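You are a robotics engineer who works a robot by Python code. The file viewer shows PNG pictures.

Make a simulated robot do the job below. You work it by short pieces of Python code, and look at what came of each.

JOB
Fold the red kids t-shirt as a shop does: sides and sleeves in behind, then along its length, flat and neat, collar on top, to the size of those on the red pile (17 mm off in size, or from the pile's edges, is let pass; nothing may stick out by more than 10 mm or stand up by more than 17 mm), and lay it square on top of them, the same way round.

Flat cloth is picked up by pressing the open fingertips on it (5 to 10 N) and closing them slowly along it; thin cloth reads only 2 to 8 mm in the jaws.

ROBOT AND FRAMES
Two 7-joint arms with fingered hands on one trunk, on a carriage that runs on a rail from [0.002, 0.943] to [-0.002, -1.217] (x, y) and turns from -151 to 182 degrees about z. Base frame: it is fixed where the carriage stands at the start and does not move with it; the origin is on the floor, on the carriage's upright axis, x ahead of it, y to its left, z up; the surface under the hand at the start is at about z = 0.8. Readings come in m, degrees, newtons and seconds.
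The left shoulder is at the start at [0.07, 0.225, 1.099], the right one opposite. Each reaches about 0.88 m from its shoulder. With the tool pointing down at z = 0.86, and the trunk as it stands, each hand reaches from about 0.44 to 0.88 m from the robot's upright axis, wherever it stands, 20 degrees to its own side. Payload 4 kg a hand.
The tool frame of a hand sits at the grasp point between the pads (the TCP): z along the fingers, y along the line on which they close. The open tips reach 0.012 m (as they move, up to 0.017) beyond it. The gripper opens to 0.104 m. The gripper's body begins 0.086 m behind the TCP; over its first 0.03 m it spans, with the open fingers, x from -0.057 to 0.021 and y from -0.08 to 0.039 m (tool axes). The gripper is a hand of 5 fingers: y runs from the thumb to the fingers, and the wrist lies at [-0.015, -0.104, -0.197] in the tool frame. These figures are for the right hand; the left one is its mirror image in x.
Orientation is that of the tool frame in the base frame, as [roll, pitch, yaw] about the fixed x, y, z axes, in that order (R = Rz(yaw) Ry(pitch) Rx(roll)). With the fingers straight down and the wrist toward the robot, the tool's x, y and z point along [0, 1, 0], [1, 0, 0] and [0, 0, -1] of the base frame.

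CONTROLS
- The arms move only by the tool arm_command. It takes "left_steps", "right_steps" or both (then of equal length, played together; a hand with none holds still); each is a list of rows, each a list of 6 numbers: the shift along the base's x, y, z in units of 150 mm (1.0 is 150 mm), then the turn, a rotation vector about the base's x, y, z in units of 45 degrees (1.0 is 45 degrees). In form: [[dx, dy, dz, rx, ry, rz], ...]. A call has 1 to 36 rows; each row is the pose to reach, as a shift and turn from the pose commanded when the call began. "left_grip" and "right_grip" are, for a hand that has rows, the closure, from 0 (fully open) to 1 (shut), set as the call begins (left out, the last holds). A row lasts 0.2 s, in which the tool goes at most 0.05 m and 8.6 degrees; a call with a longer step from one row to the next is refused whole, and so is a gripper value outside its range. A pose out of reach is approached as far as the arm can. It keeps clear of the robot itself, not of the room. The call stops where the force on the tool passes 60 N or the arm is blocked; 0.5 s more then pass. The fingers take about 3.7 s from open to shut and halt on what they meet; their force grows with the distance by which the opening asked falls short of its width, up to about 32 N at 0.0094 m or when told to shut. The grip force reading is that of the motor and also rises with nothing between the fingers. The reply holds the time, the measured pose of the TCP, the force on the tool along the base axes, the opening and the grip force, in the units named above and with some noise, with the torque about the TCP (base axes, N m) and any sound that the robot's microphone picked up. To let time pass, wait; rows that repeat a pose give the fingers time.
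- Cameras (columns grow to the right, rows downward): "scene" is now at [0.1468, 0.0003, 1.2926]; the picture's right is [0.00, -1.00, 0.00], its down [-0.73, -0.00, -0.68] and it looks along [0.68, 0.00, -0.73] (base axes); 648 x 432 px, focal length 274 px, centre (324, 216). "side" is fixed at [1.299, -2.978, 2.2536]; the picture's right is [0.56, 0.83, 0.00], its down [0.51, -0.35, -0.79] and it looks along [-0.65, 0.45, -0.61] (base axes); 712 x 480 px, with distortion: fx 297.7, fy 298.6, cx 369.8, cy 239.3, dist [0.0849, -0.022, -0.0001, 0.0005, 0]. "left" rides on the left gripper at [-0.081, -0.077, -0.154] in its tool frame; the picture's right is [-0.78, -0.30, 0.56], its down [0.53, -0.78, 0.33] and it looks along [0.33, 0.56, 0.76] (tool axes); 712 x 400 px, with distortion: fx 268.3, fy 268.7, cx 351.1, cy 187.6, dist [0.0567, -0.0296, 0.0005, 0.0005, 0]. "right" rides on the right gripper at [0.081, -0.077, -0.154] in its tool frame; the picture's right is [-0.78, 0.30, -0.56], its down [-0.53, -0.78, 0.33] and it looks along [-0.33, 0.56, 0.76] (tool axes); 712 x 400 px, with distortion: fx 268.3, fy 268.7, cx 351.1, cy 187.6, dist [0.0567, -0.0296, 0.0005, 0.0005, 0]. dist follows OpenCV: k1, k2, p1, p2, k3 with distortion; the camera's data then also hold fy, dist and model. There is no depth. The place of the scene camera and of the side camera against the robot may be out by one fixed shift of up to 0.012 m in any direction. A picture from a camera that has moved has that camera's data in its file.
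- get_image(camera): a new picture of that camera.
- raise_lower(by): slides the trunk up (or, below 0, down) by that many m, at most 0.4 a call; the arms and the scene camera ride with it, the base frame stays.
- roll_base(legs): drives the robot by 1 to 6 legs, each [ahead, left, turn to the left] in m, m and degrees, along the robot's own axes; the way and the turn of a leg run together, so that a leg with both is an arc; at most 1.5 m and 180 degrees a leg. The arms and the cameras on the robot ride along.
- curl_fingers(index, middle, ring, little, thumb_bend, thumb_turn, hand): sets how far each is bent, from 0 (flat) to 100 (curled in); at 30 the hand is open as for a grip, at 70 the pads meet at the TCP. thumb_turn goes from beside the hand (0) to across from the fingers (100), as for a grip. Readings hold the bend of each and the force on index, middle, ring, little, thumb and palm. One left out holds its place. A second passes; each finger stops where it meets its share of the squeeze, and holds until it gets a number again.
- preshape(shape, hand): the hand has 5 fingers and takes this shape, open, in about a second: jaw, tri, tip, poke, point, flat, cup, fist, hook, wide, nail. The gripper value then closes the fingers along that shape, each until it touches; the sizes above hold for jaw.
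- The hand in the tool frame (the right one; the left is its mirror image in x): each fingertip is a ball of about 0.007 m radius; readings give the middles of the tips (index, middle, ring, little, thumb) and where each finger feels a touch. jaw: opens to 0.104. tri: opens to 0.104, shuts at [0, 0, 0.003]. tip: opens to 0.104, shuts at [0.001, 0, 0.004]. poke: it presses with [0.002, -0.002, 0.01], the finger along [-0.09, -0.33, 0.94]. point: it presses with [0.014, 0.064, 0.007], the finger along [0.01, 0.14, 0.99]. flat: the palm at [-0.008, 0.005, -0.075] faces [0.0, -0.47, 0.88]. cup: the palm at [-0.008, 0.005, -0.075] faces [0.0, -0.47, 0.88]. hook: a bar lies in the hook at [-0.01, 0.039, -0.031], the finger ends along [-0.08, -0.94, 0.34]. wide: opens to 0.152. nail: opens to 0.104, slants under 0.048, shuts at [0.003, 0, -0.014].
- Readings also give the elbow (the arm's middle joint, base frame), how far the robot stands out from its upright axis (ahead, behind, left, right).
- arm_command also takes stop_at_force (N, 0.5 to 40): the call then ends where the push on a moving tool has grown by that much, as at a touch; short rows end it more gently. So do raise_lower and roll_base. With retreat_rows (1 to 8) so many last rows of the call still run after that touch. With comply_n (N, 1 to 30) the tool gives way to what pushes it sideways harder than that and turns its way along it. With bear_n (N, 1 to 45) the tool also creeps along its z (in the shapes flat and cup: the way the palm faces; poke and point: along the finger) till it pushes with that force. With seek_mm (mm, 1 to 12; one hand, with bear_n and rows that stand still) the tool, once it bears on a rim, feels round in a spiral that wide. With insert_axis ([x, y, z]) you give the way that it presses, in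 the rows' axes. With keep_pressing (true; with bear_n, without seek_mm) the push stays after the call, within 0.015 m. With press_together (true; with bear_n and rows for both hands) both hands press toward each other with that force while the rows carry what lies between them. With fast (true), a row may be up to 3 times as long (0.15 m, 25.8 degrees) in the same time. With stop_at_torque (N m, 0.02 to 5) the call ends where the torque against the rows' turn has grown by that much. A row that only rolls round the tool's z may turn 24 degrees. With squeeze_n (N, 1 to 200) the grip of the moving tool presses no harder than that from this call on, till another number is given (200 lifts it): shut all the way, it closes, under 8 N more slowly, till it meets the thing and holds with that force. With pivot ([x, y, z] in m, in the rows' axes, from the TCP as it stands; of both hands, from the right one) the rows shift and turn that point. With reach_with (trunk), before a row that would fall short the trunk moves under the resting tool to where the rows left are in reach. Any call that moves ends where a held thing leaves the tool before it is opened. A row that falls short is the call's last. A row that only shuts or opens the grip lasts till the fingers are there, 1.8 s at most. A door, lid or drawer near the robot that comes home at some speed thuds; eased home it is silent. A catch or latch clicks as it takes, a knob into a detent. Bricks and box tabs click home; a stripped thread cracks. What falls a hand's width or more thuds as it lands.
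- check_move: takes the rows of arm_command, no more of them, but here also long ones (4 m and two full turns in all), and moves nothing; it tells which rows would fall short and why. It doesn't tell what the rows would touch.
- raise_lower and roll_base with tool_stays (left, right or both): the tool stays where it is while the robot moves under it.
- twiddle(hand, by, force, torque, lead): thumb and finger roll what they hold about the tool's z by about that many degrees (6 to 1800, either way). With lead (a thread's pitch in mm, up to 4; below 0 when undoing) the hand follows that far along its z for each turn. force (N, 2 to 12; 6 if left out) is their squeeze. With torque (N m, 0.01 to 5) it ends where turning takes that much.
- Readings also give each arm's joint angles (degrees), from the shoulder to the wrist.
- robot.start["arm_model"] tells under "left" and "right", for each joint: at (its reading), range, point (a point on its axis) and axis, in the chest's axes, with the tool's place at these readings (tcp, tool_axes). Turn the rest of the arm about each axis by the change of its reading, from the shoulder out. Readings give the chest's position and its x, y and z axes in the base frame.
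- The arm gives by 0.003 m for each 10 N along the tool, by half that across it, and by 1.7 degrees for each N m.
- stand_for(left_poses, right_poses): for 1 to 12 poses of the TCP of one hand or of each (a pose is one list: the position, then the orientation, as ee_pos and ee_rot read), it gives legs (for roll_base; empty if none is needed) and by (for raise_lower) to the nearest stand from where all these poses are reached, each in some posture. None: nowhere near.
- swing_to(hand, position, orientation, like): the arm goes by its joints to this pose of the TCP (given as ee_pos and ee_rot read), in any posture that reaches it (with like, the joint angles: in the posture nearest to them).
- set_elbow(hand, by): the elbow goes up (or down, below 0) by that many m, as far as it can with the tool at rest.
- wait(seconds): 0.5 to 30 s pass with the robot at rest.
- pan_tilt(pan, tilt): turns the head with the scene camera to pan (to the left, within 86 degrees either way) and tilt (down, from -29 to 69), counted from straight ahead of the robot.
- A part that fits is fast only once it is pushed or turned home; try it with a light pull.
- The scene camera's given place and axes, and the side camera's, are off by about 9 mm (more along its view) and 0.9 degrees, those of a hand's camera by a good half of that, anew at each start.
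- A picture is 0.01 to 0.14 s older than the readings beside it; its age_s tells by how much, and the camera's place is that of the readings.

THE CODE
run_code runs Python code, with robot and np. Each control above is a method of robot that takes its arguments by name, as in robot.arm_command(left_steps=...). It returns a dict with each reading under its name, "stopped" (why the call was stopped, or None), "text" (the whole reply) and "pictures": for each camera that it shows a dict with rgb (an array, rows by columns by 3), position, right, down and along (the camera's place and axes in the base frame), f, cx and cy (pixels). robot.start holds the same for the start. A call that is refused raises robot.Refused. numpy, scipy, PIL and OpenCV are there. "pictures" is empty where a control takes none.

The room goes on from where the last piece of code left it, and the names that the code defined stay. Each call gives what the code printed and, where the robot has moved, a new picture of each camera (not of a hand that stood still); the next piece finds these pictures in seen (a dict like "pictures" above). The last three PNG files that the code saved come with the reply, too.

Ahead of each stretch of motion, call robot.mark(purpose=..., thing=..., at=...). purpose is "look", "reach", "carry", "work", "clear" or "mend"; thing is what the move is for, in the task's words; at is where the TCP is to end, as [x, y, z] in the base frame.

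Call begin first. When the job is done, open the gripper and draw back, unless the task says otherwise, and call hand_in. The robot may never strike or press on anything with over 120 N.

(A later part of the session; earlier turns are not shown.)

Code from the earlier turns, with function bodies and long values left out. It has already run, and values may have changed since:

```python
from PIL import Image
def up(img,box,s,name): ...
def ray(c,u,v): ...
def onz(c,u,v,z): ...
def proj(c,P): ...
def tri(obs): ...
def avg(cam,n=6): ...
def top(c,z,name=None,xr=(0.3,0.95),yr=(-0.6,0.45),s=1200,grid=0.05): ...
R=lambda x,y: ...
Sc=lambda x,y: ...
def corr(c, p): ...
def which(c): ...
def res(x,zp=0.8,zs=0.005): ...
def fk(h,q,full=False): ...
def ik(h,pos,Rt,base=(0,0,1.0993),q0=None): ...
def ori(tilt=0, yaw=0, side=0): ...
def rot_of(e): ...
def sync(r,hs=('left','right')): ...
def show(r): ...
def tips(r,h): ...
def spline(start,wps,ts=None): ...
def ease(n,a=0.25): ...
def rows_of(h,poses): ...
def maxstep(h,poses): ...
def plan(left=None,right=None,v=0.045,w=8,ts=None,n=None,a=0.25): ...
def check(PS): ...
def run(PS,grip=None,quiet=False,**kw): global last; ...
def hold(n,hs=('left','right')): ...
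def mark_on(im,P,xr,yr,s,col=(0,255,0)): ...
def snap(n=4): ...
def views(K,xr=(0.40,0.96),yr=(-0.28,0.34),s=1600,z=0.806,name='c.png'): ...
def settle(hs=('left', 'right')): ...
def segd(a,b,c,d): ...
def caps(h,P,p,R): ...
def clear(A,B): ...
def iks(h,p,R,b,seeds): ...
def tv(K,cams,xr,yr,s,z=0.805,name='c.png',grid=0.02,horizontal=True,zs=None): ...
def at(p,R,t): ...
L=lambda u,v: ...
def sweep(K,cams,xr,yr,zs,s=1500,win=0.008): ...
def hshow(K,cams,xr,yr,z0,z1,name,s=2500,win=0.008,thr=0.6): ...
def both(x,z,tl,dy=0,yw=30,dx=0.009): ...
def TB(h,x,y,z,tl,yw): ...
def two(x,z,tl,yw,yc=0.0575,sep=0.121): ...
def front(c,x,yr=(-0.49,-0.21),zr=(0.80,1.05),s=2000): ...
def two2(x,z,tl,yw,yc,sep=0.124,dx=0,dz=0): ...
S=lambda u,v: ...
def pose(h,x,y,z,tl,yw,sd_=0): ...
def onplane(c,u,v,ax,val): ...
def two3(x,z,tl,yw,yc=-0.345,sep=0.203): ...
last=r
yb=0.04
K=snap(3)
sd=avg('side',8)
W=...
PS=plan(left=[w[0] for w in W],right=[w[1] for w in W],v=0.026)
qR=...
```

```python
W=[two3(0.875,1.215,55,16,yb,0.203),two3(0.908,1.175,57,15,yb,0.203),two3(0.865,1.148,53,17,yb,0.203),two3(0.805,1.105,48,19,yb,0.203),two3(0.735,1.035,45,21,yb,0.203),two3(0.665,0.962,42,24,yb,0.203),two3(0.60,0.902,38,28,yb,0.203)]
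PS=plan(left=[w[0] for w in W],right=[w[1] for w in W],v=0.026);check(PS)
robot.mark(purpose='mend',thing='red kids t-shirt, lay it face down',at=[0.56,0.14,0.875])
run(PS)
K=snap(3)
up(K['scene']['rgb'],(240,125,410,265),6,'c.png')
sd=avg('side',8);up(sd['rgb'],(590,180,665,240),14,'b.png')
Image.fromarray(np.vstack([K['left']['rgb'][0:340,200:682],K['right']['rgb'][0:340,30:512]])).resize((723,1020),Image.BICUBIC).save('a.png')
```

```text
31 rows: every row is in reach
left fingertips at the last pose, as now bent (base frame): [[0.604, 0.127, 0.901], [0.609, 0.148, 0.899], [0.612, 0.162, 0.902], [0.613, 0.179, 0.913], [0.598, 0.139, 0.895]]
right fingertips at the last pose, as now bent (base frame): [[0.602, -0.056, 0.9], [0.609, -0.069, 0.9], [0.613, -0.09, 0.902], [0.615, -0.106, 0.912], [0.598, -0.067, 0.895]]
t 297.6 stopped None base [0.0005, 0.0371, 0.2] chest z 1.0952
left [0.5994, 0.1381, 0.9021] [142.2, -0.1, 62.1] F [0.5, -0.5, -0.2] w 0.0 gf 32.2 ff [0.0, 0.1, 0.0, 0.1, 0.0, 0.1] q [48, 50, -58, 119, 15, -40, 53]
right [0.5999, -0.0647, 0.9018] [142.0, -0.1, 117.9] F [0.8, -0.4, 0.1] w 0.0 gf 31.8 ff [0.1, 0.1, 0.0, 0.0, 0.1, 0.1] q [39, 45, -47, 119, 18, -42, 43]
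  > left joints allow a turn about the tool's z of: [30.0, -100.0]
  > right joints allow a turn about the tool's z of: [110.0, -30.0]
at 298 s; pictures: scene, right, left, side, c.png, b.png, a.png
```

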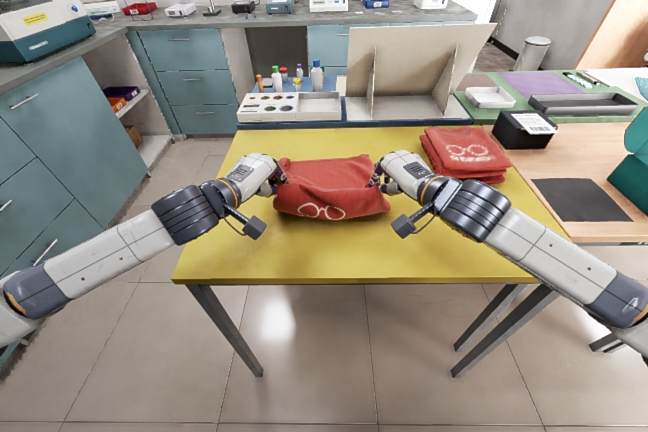

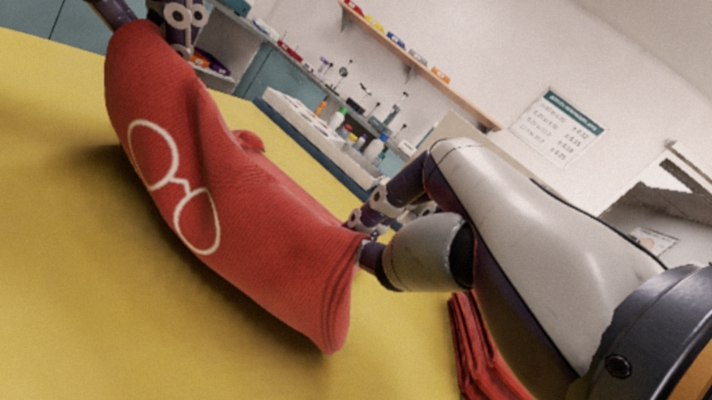

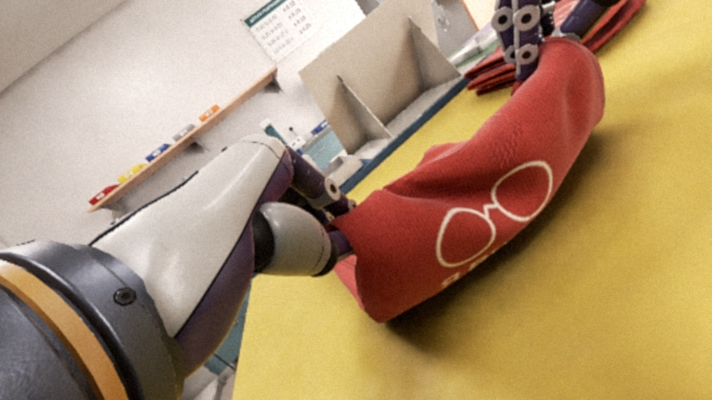

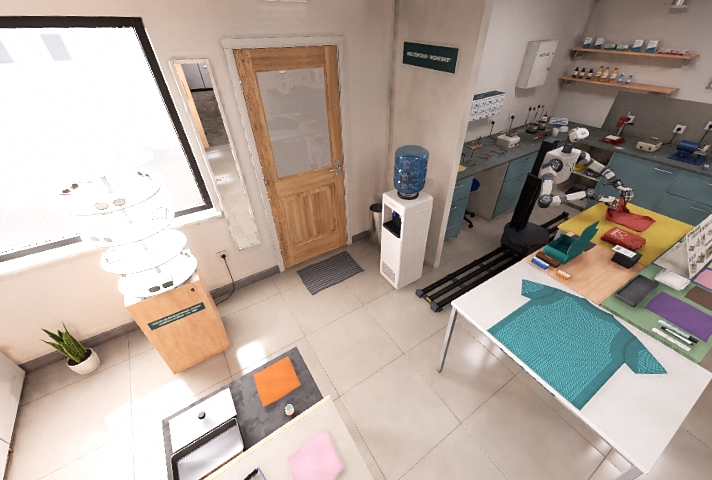

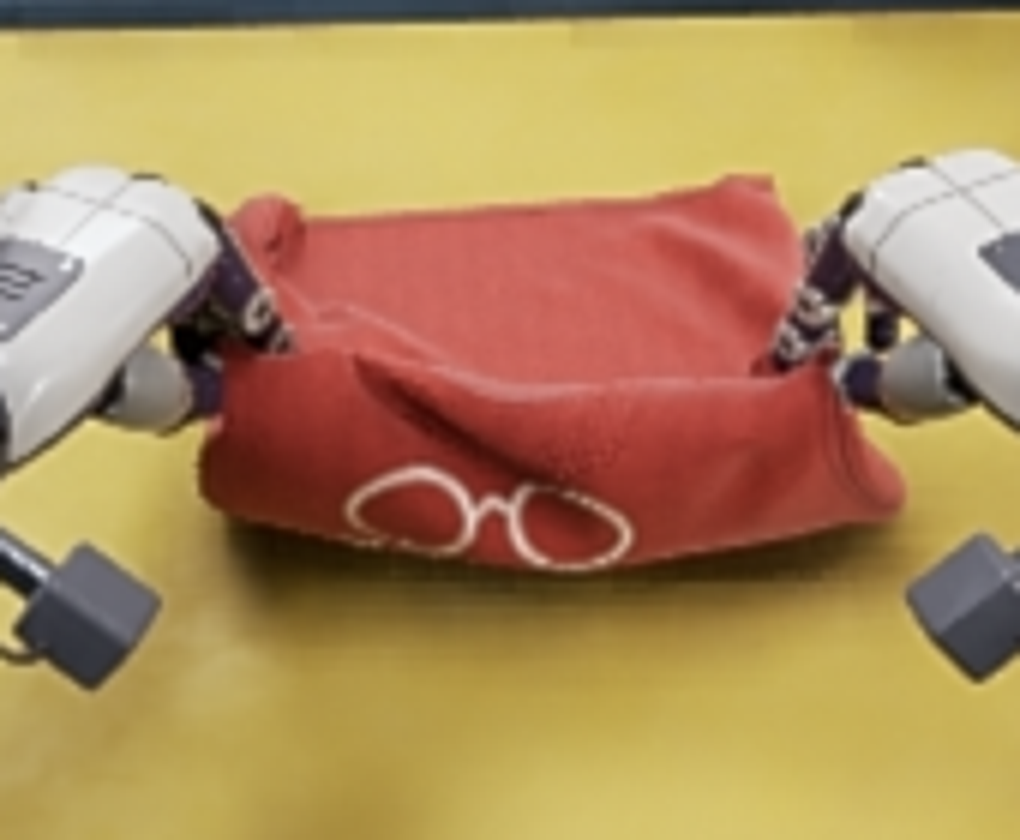

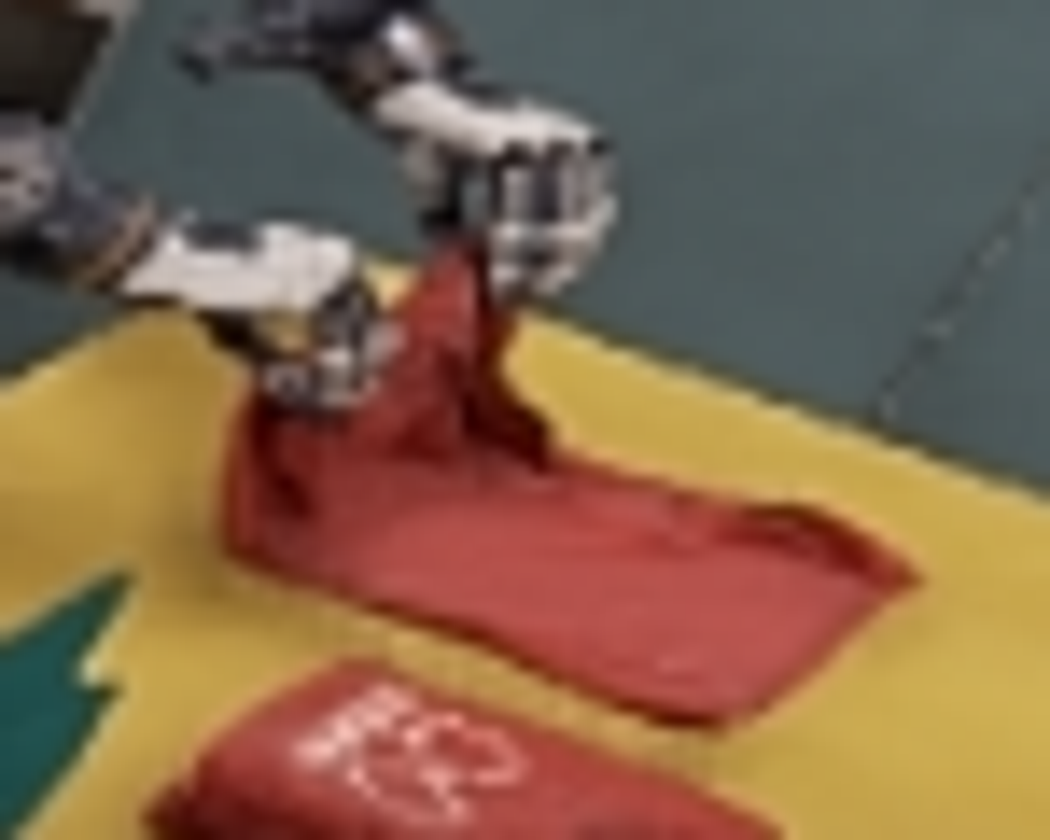

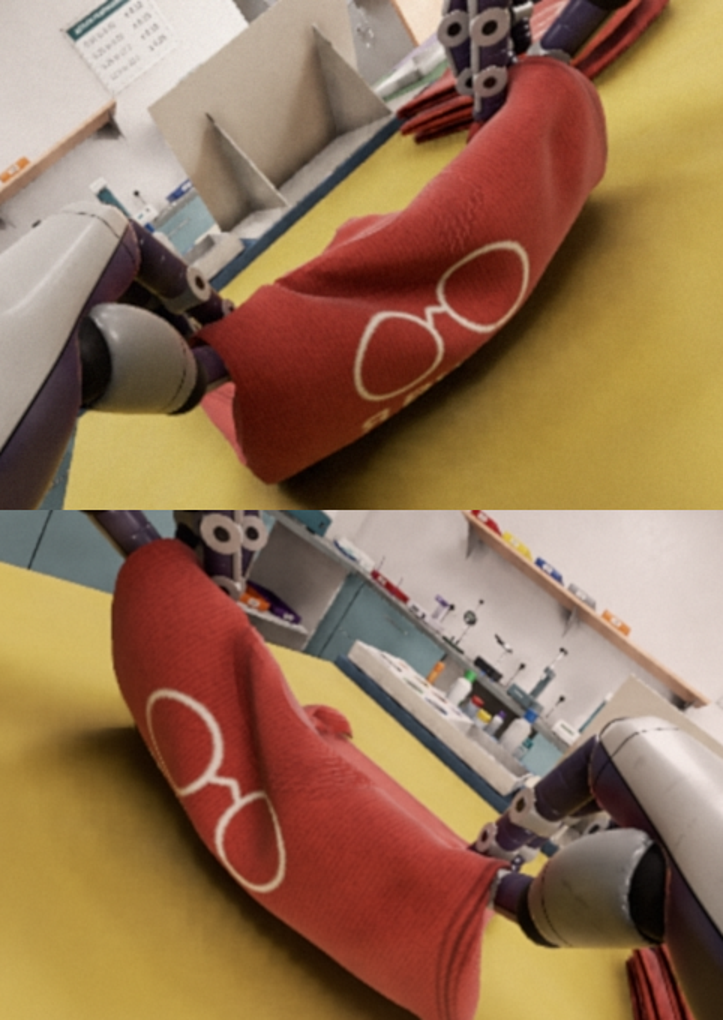

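```python
W=[two3(0.595,0.905,40,30,yb,0.19)]
robot.mark(purpose='mend',thing='collar end of the red kids t-shirt, tip it over',at=[0.50,0.135,0.86])
run(plan(left=[w[0] for w in W],right=[w[1] for w in W],n=5,a=0),grip=0.72,quiet=True)
W=[two3(0.555,0.897,36,33,yb,0.188),two3(0.515,0.875,30,36,yb,0.188)]
PS=plan(left=[w[0] for w in W],right=[w[1] for w in W],v=0.016);check(PS);run(PS)
K=snap(3)
up(K['scene']['rgb'],(225,135,425,290),5,'c.png')
sd=avg('side',8);up(sd['rgb'],(575,175,660,240),12,'b.png')
Image.fromarray(np.vstack([K['left']['rgb'][0:340,200:682],K['right']['rgb'][0:340,30:512]])).resize((723,1020),Image.BICUBIC).save('a.png')
```

```text
7 rows: every row is in reach
left fingertips at the last pose, as now bent (base frame): [[0.528, 0.113, 0.882], [0.538, 0.127, 0.882], [0.546, 0.141, 0.886], [0.551, 0.156, 0.898], [0.5, 0.141, 0.861]]
right fingertips at the last pose, as now bent (base frame): [[0.529, -0.041, 0.882], [0.539, -0.054, 0.882], [0.546, -0.069, 0.886], [0.552, -0.084, 0.897], [0.5, -0.069, 0.861]]
t 301.6 stopped None base [0.0005, 0.0371, 0.2] chest z 1.0959
left [0.5147, 0.1313, 0.8752] [150.1, -0.3, 53.9] F [0.3, -0.1, -0.1] w 0.0294 gf 0.1 ff [0.1, 0.0, 0.0, 0.1, 0.1, 0.1] q [47, 57, -62, 130, 23, -41, 48]
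right [0.5153, -0.0581, 0.8746] [149.8, -0.1, 126.0] F [0.7, -0.3, 0.4] w 0.0303 gf 0.0 ff [0.0, 0.0, 0.0, 0.0, 0.0, 0.0] q [38, 54, -52, 130, 26, -44, 40]
  > left joints allow a turn about the tool's z of: [30.0, -90.0]
  > right joints allow a turn about the tool's z of: [90.0, -30.0]
at 302 s; pictures: scene, right, left, side, c.png, b.png, a.png
```

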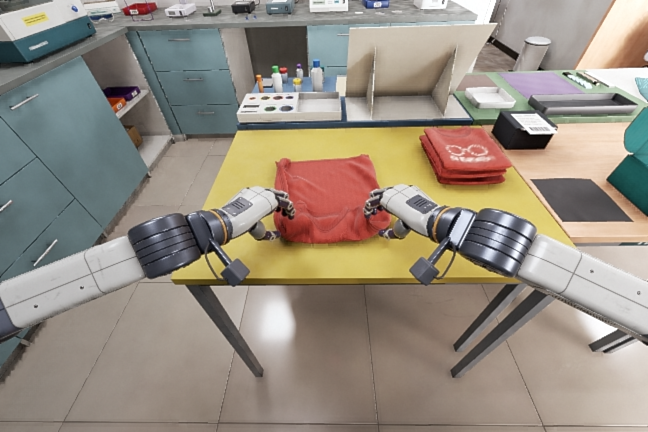

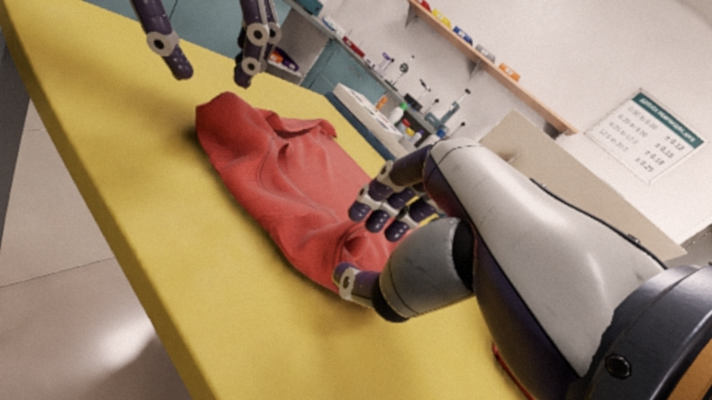

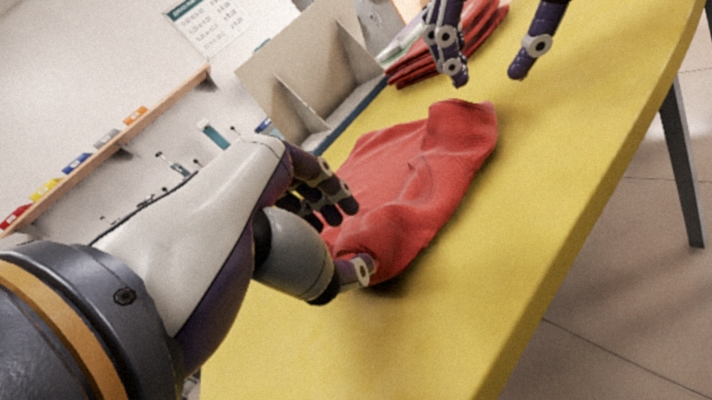

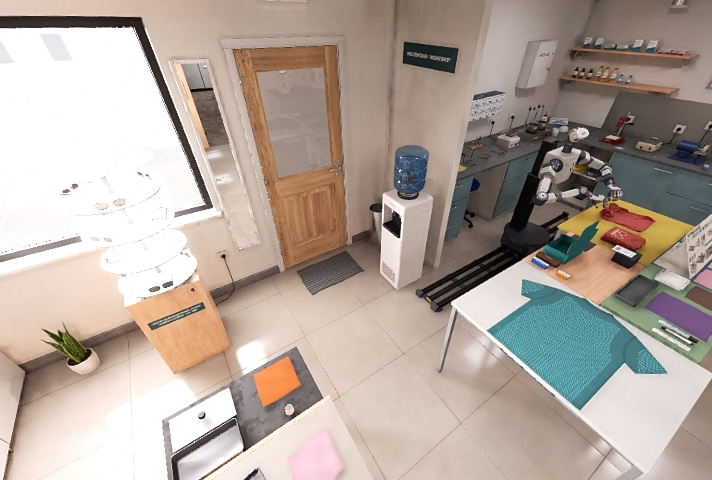

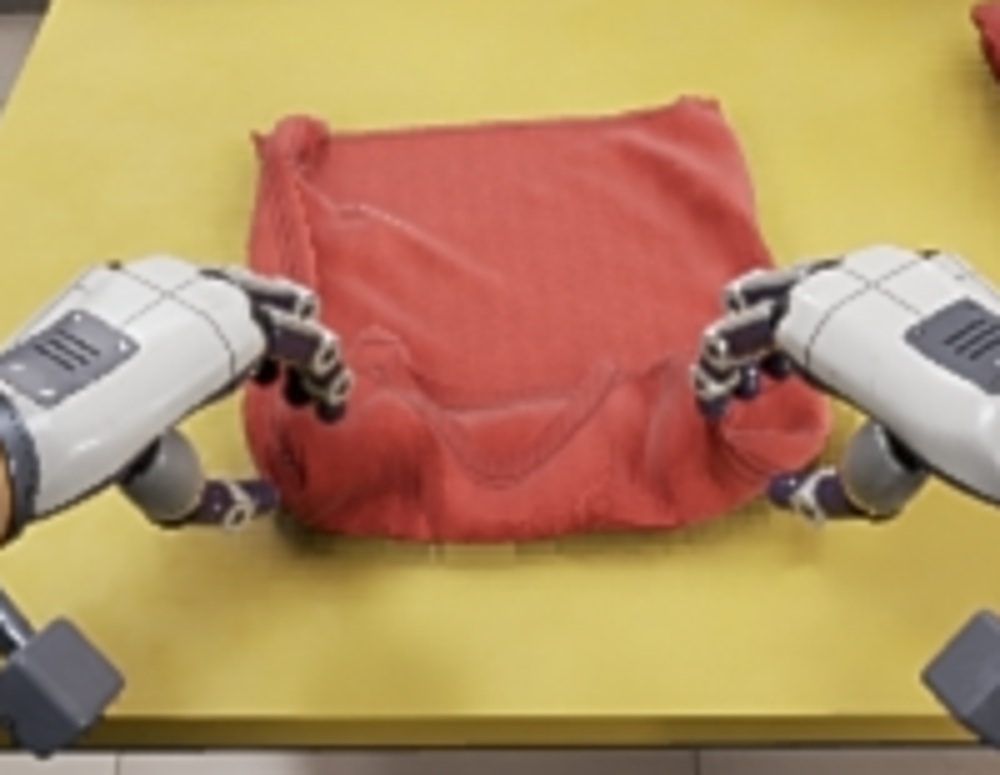

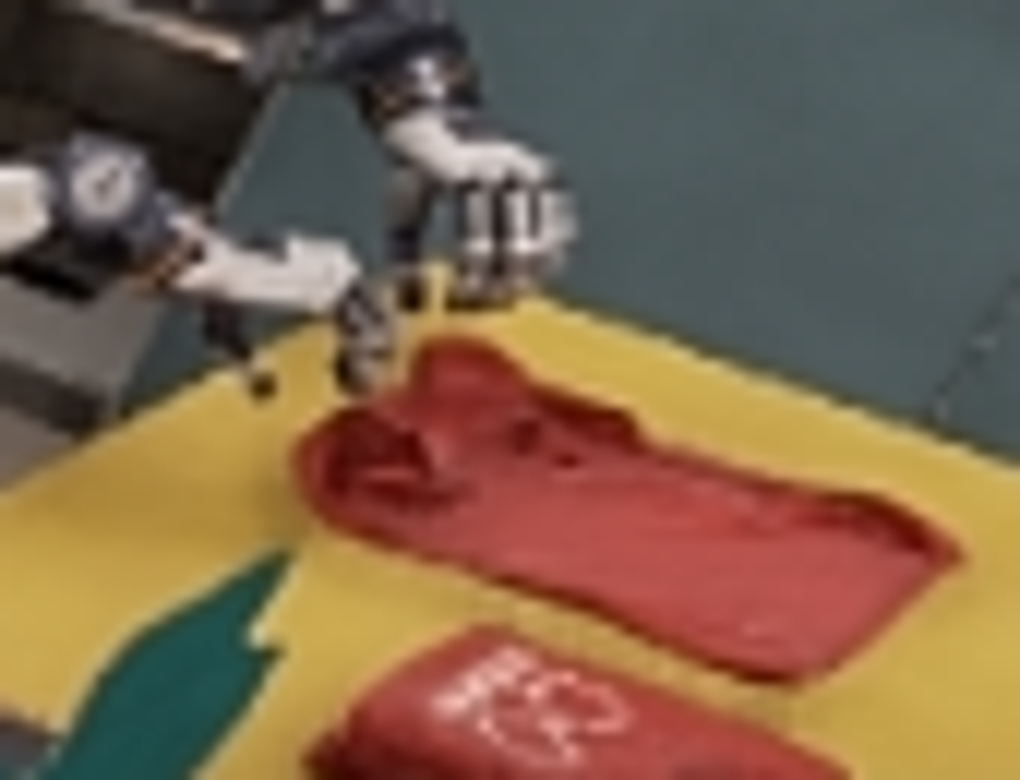

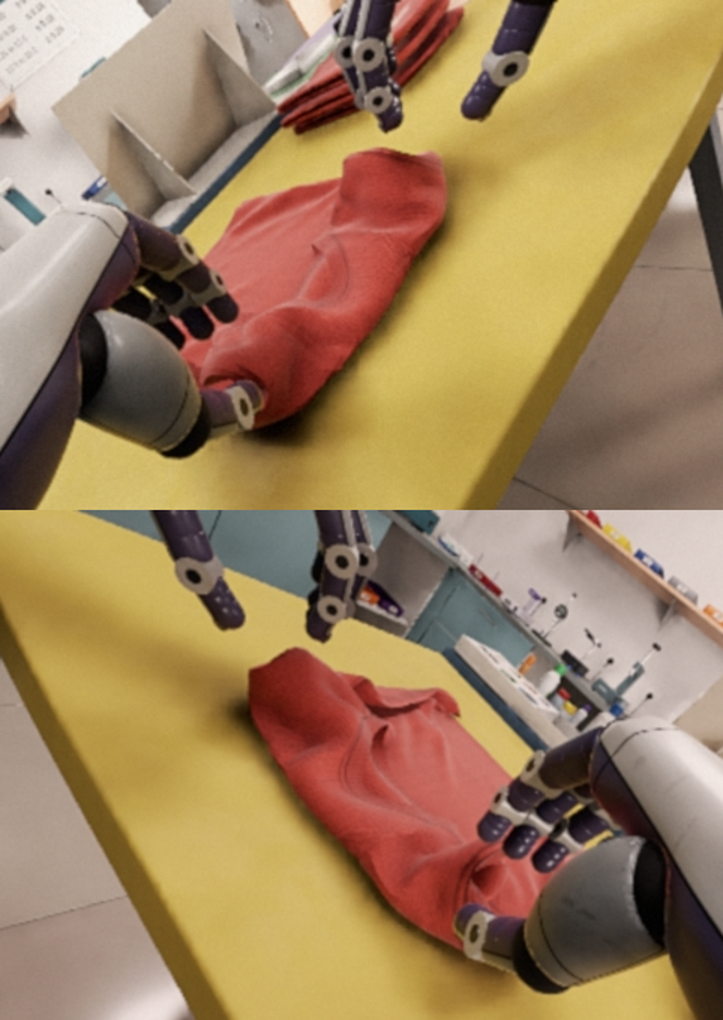

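```python
W=[two3(0.53,0.915,18,33,yb,0.195),two3(0.60,0.925,2,30,yb,0.20)]
robot.mark(purpose='mend',thing='collar end of the red kids t-shirt',at=list(W[-1][0][0]))
PS=plan(left=[w[0] for w in W],right=[w[1] for w in W]);check(PS);run(PS)
K=snap(5)
Image.fromarray(np.vstack([K['left']['rgb'][20:340,280:660],K['right']['rgb'][20:340,50:430]])).resize((836,1408),Image.BICUBIC).save('a.png')
tv(K,['scene','left','right'],(0.50,0.90),(-0.15,0.21),1550,z=0.812,name='b.png')
```

```text
5 rows: every row is in reach
left fingertips at the last pose, as now bent (base frame): [[0.616, 0.12, 0.922], [0.623, 0.135, 0.922], [0.632, 0.149, 0.926], [0.641, 0.161, 0.939], [0.58, 0.148, 0.921]]
right fingertips at the last pose, as now bent (base frame): [[0.616, -0.048, 0.922], [0.625, -0.062, 0.921], [0.633, -0.076, 0.925], [0.642, -0.089, 0.937], [0.58, -0.075, 0.921]]
t 303.3 stopped None base [0.0005, 0.0371, 0.2] chest z 1.0951
left [0.5998, 0.1366, 0.9253] [178.0, -0.3, 59.7] F [0.0, -0.3, 0.1] w 0.0294 gf 0.0 ff [0.0, 0.0, 0.1, 0.1, 0.1, 0.1] q [76, 39, -67, 102, 62, -72, 30]
right [0.5999, -0.0639, 0.925] [177.8, -0.1, 120.0] F [0.4, -0.3, 0.2] w 0.0303 gf 0.0 ff [0.0, 0.0, 0.0, 0.0, 0.0, 0.1] q [69, 37, -57, 103, 58, -77, 27]
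  > left joints allow a turn about the tool's z of: [170.0, -160.0]
  > right joints allow a turn about the tool's z of: [160.0, -170.0]
at 303 s; pictures: scene, right, left, side, a.png, b.png
```

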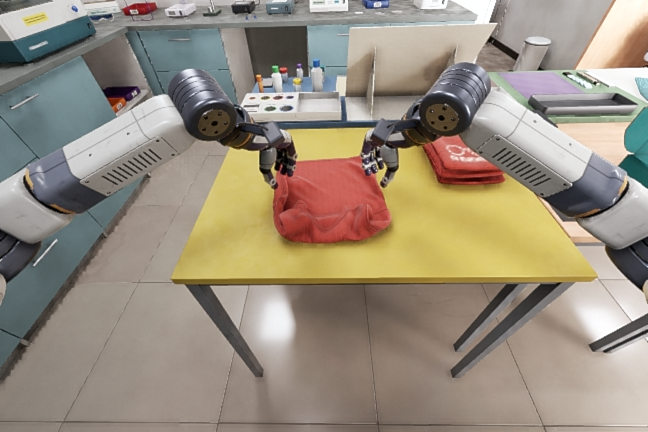

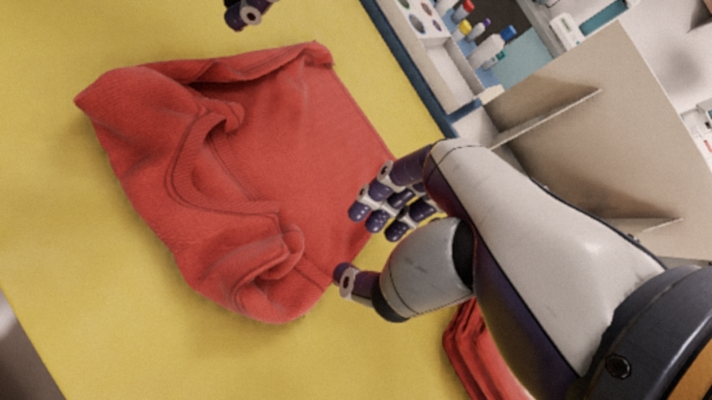

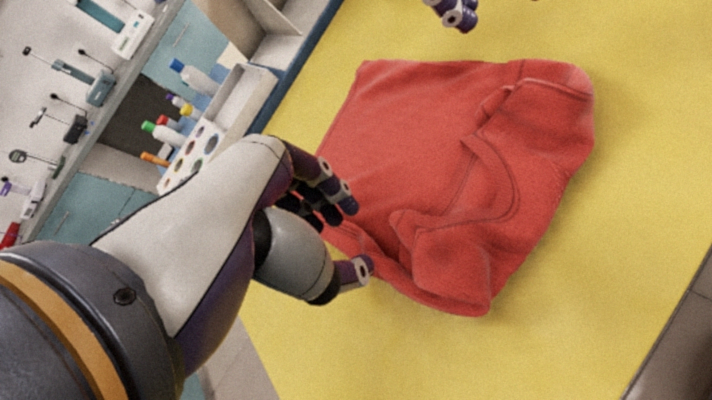

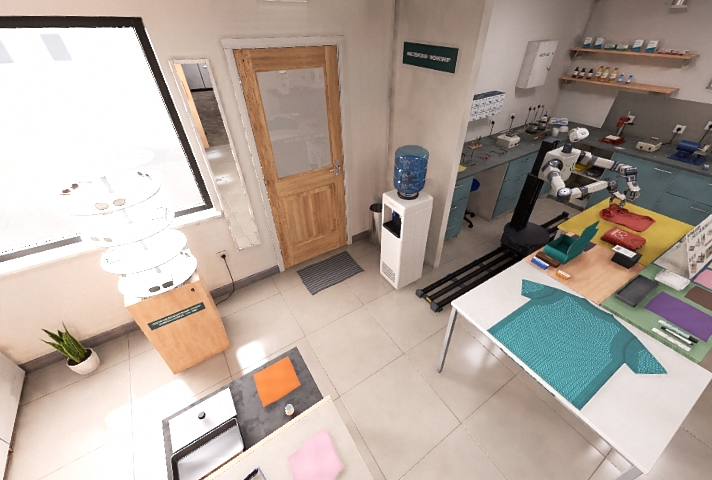

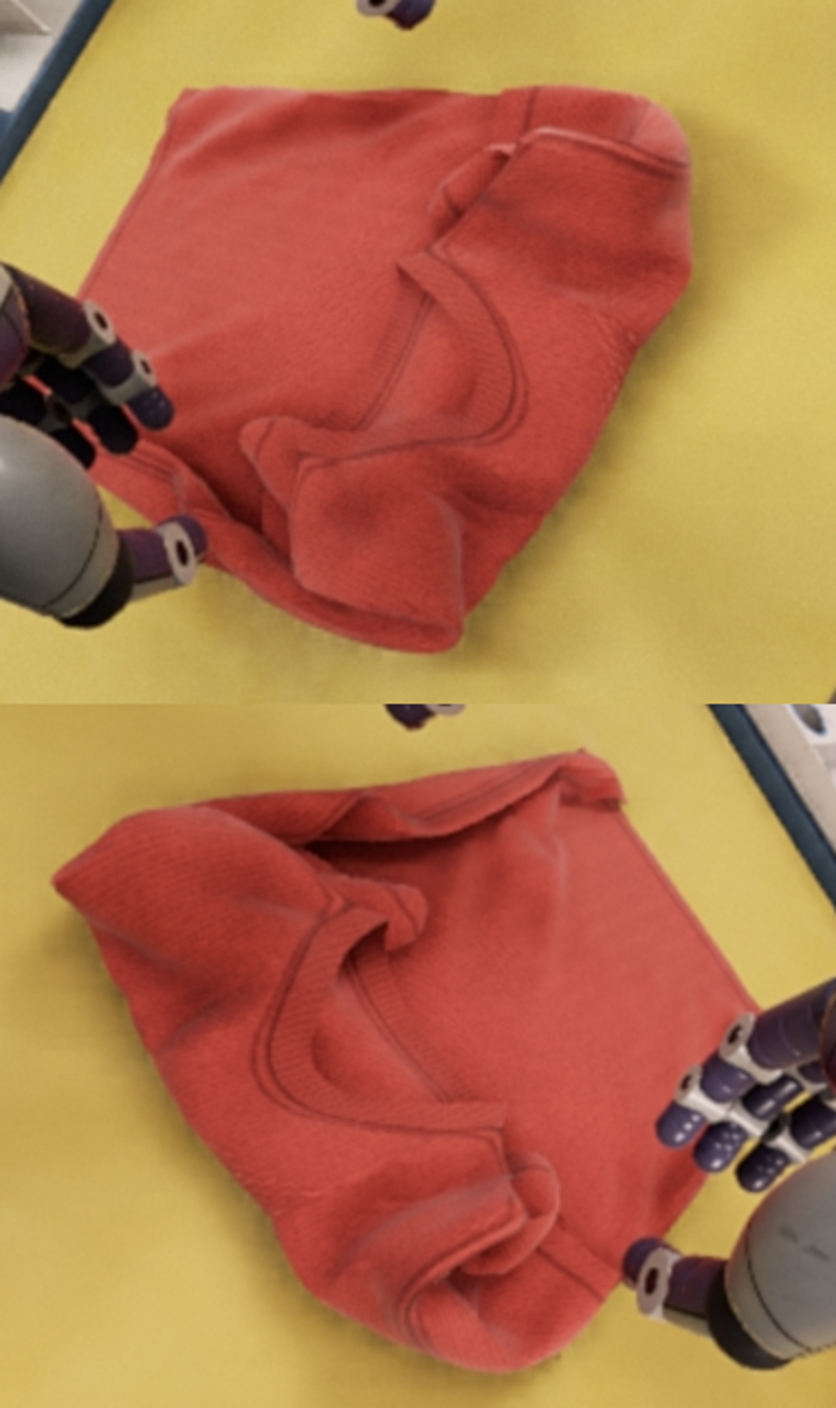

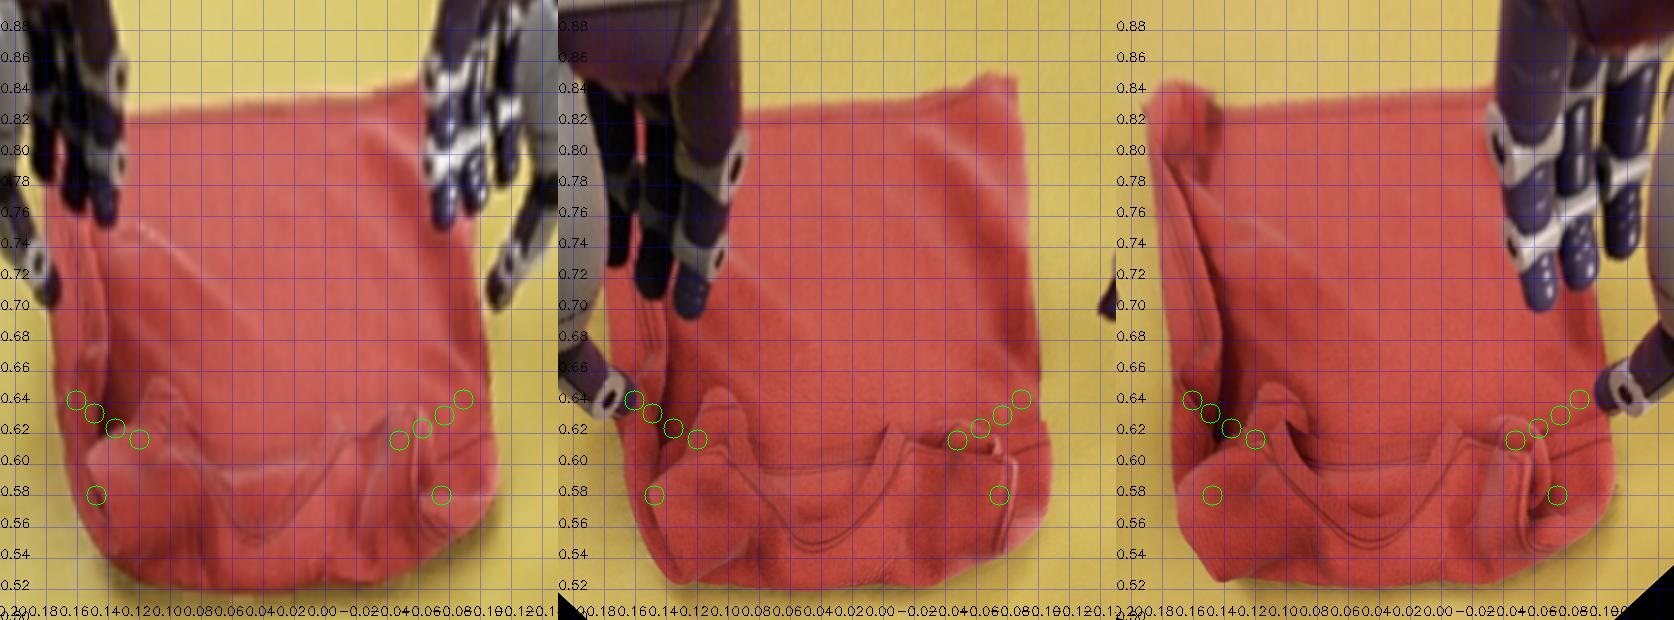

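```python
L=lambda u,v:(280+u/2.2-.3,20+v/2.2-.3);R_=lambda u,v:(50+u/2.2-.3,20+(v-704)/2.2-.3)
for k,(a,b) in {'L seam':((303,462),(335,903)),'L neck':((272,420),(383,912)),'R seam':((433,250),(497,1135)),'R neck':((398,265),(503,1103)),'R arm top':((535,133),(517,1190)),'front collar':((505,425),(270,1085)),'L sleeve':((243,432),(422,920))}.items():
    p,e=tri([(K['left'],*L(*a)),(K['right'],*R_(*b))]);print(k,np.round(p,3),e)
Z,Q=hshow(K,['left','right'],(0.50,0.68),(-0.12,0.19),0.80,0.86,'a.png',s=2600,win=0.009,thr=0.6)
```

```text
L seam [0.603 0.105 0.83 ] [array([0.1, 0.1]), array([ 0.2, -0.1])]
L neck [0.622 0.095 0.833] [array([3. , 1.7]), array([ 3.2, -1.8])]
R seam [ 0.616 -0.016  0.811] [array([-1.2, -0.6]), array([-1.2,  0.7])]
R neck [ 0.627 -0.004  0.811] [array([-1.2, -0.6]), array([-1.2,  0.7])]
R arm top [ 0.579 -0.041  0.872] [array([-3.6, -1.5]), array([-3.4,  2.1])]
front collar [0.55  0.047 0.805] [array([-0.6, -0.3]), array([-0.6,  0.3])]
L sleeve [0.66  0.108 0.791] [array([1.2, 0.7]), array([ 1.2, -0.7])]
at 303 s; pictures: a.png
```

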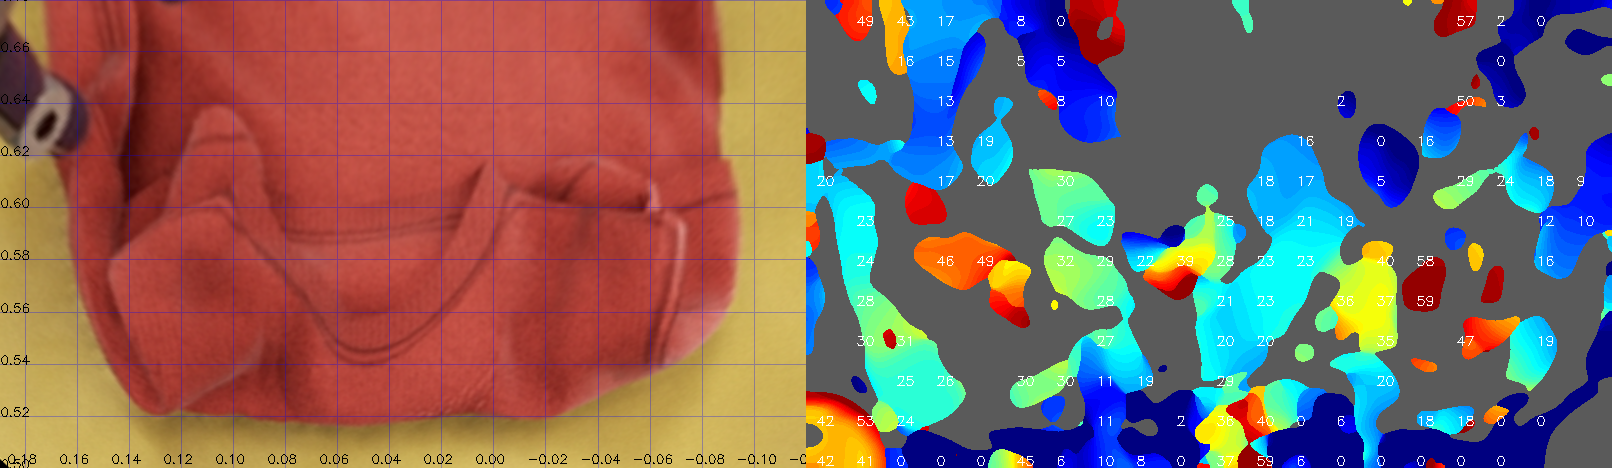

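```python
WL=[pose('left',0.591,0.122,0.87,-9,30),pose('left',0.588,0.119,0.831,-12,30)]
WR=[pose('right',0.595,-0.036,0.87,-9,30),pose('right',0.593,-0.030,0.828,-12,30)]
robot.mark(purpose='mend',thing='shoulders of the red kids t-shirt',at=list(WL[-1][0]))
PS=plan(left=WL,right=WR,n=7);check(PS);run(PS,quiet=True)
run(hold(2),grip=1.0,quiet=True)
WL=[pose('left',0.584,0.119,0.852,-10,30),pose('left',0.566,0.119,0.885,-4,30)]
WR=[pose('right',0.589,-0.030,0.85,-10,30),pose('right',0.569,-0.030,0.885,-4,30)]
robot.mark(purpose='mend',thing='collar end of the red kids t-shirt, pull it out flat',at=[0.44,0.119,0.835])
run(plan(left=WL,right=WR,n=5))
K=snap(3)
Image.fromarray(np.vstack([K['left']['rgb'][20:340,280:660],K['right']['rgb'][20:340,50:430]])).resize((836,1408),Image.BICUBIC).save('a.png')
sd=avg('side',8);up(sd['rgb'],(585,180,665,240),12,'b.png')
```

```text
7 rows: every row is in reach
left fingertips at the last pose, as now bent (base frame): [[0.603, 0.1, 0.822], [0.61, 0.115, 0.823], [0.62, 0.128, 0.826], [0.631, 0.139, 0.839], [0.568, 0.127, 0.833]]
right fingertips at the last pose, as now bent (base frame): [[0.608, -0.018, 0.819], [0.616, -0.033, 0.819], [0.625, -0.047, 0.823], [0.637, -0.058, 0.834], [0.573, -0.045, 0.83]]
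t 309.7 stopped None base [0.0005, 0.0371, 0.2] chest z 1.0953
left [0.5658, 0.1157, 0.8849] [-176.0, -0.3, 60.0] F [0.0, -0.1, -0.1] w 0.0 gf 2.5 ff [0.0, 0.0, 0.1, 0.1, 0.0, 0.0] q [74, 36, -70, 105, 60, -76, 35]
right [0.569, -0.0338, 0.8846] [-175.9, 0.0, 119.9] F [0.6, -0.5, -0.2] w 0.0 gf 31.9 ff [0.1, 0.0, 0.0, 0.1, 0.0, 0.0] q [67, 33, -62, 104, 56, -81, 32]
  > left joints allow a turn about the tool's z of: [180.0, -160.0]
  > right joints allow a turn about the tool's z of: [160.0, -180.0]
at 310 s; pictures: scene, right, left, side, a.png, b.png
```

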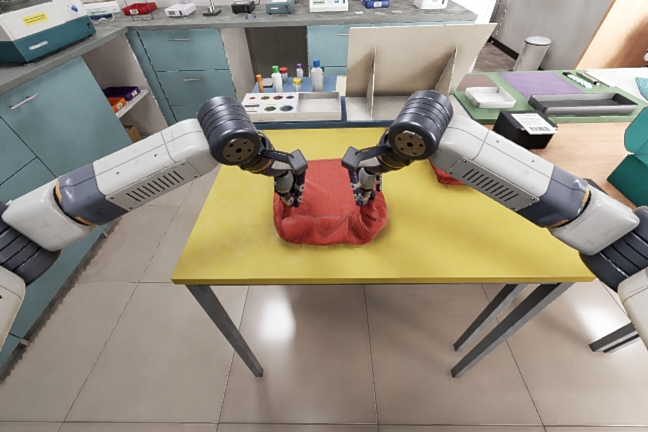

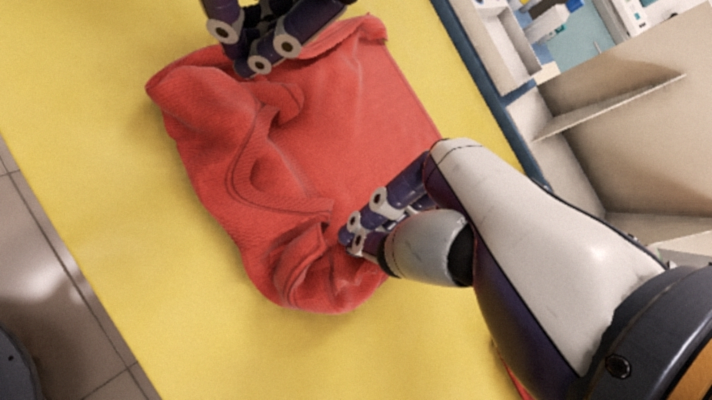

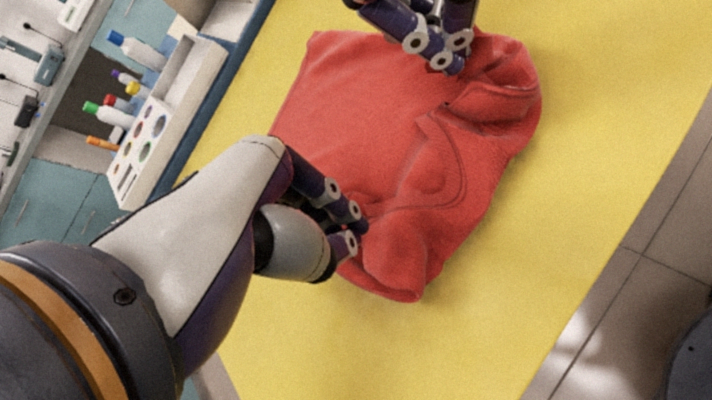

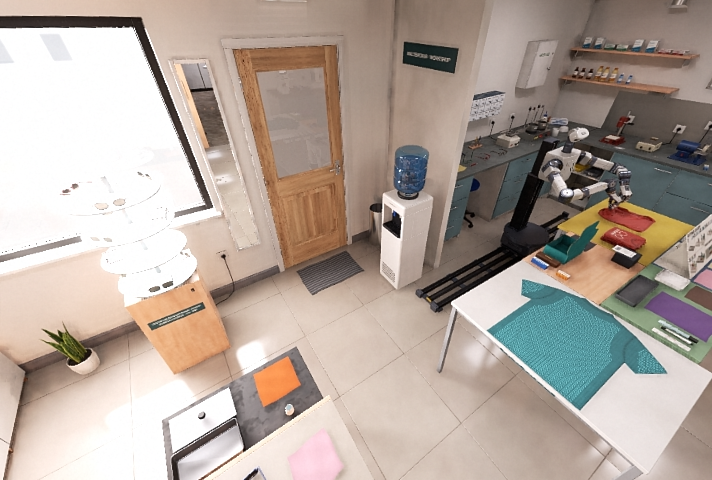

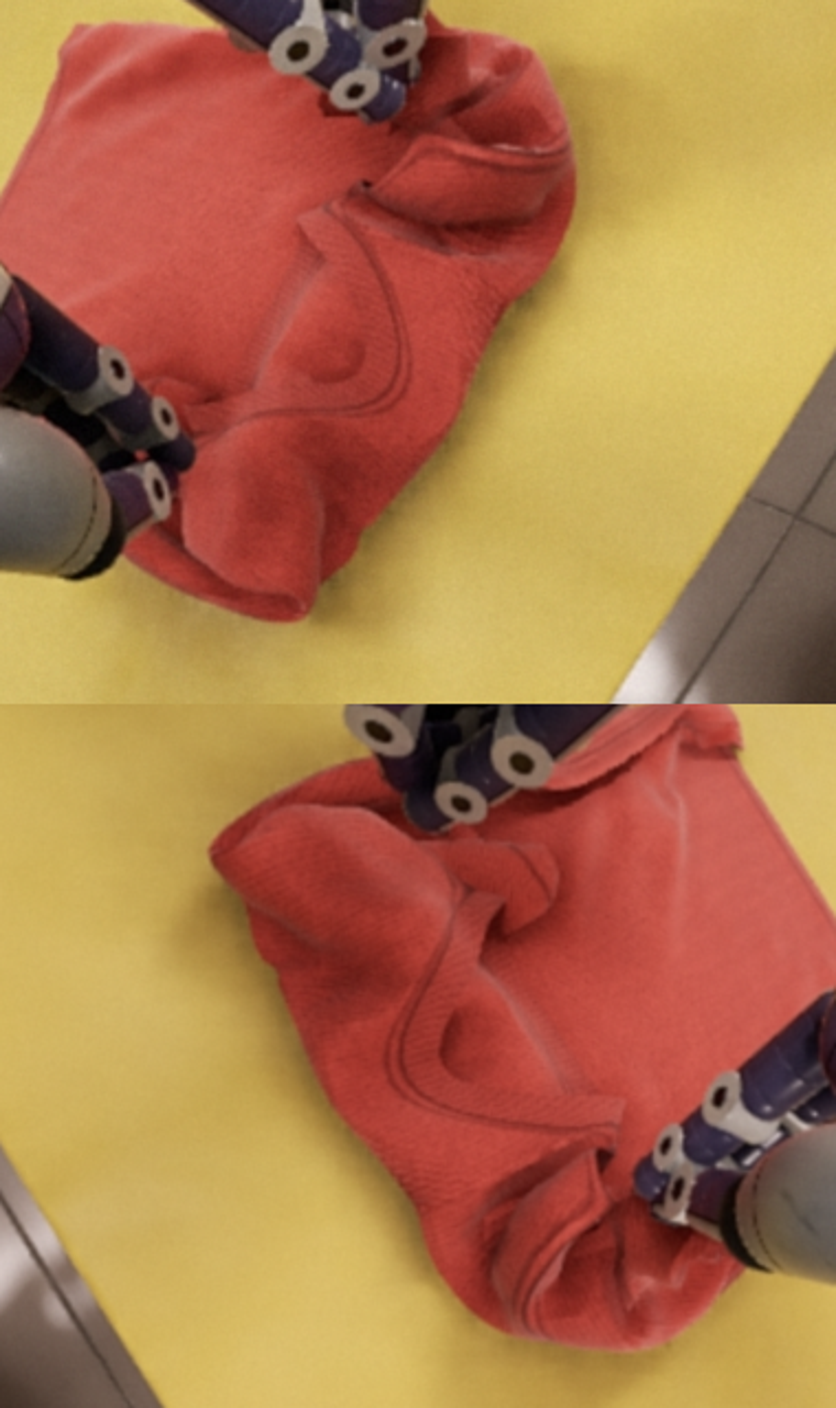

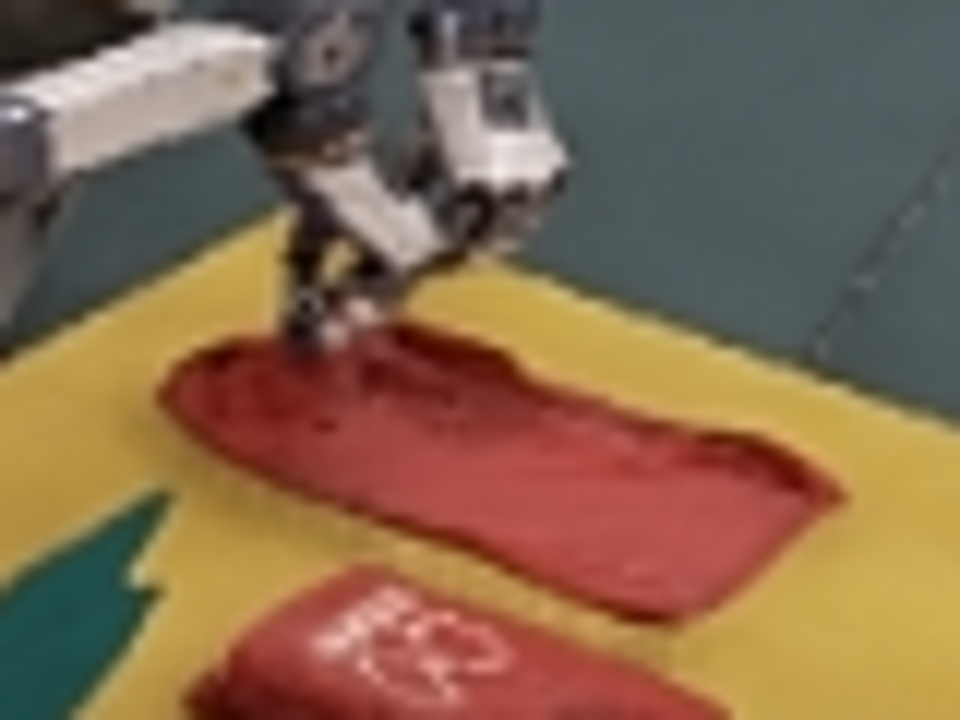

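```python
K=snap(8)
up(K['left']['rgb'],(400,10,560,160),7,'a.png')
up(K['right']['rgb'],(250,180,410,330),7,'b.png')
up(K['scene']['rgb'],(325,175,405,255),12,'c.png')
print(last['left_grasp_force'],np.round(last['left_fingertips'],4))
```

```text
2.5 [[-0.0077  0.003   0.0049]
 [ 0.011   0.0017  0.0038]
 [ 0.0265  0.0032 -0.0001]
 [ 0.0419  0.0049 -0.0124]
 [ 0.0013 -0.0004  0.0016]]
at 310 s; pictures: a.png, b.png, c.png
```

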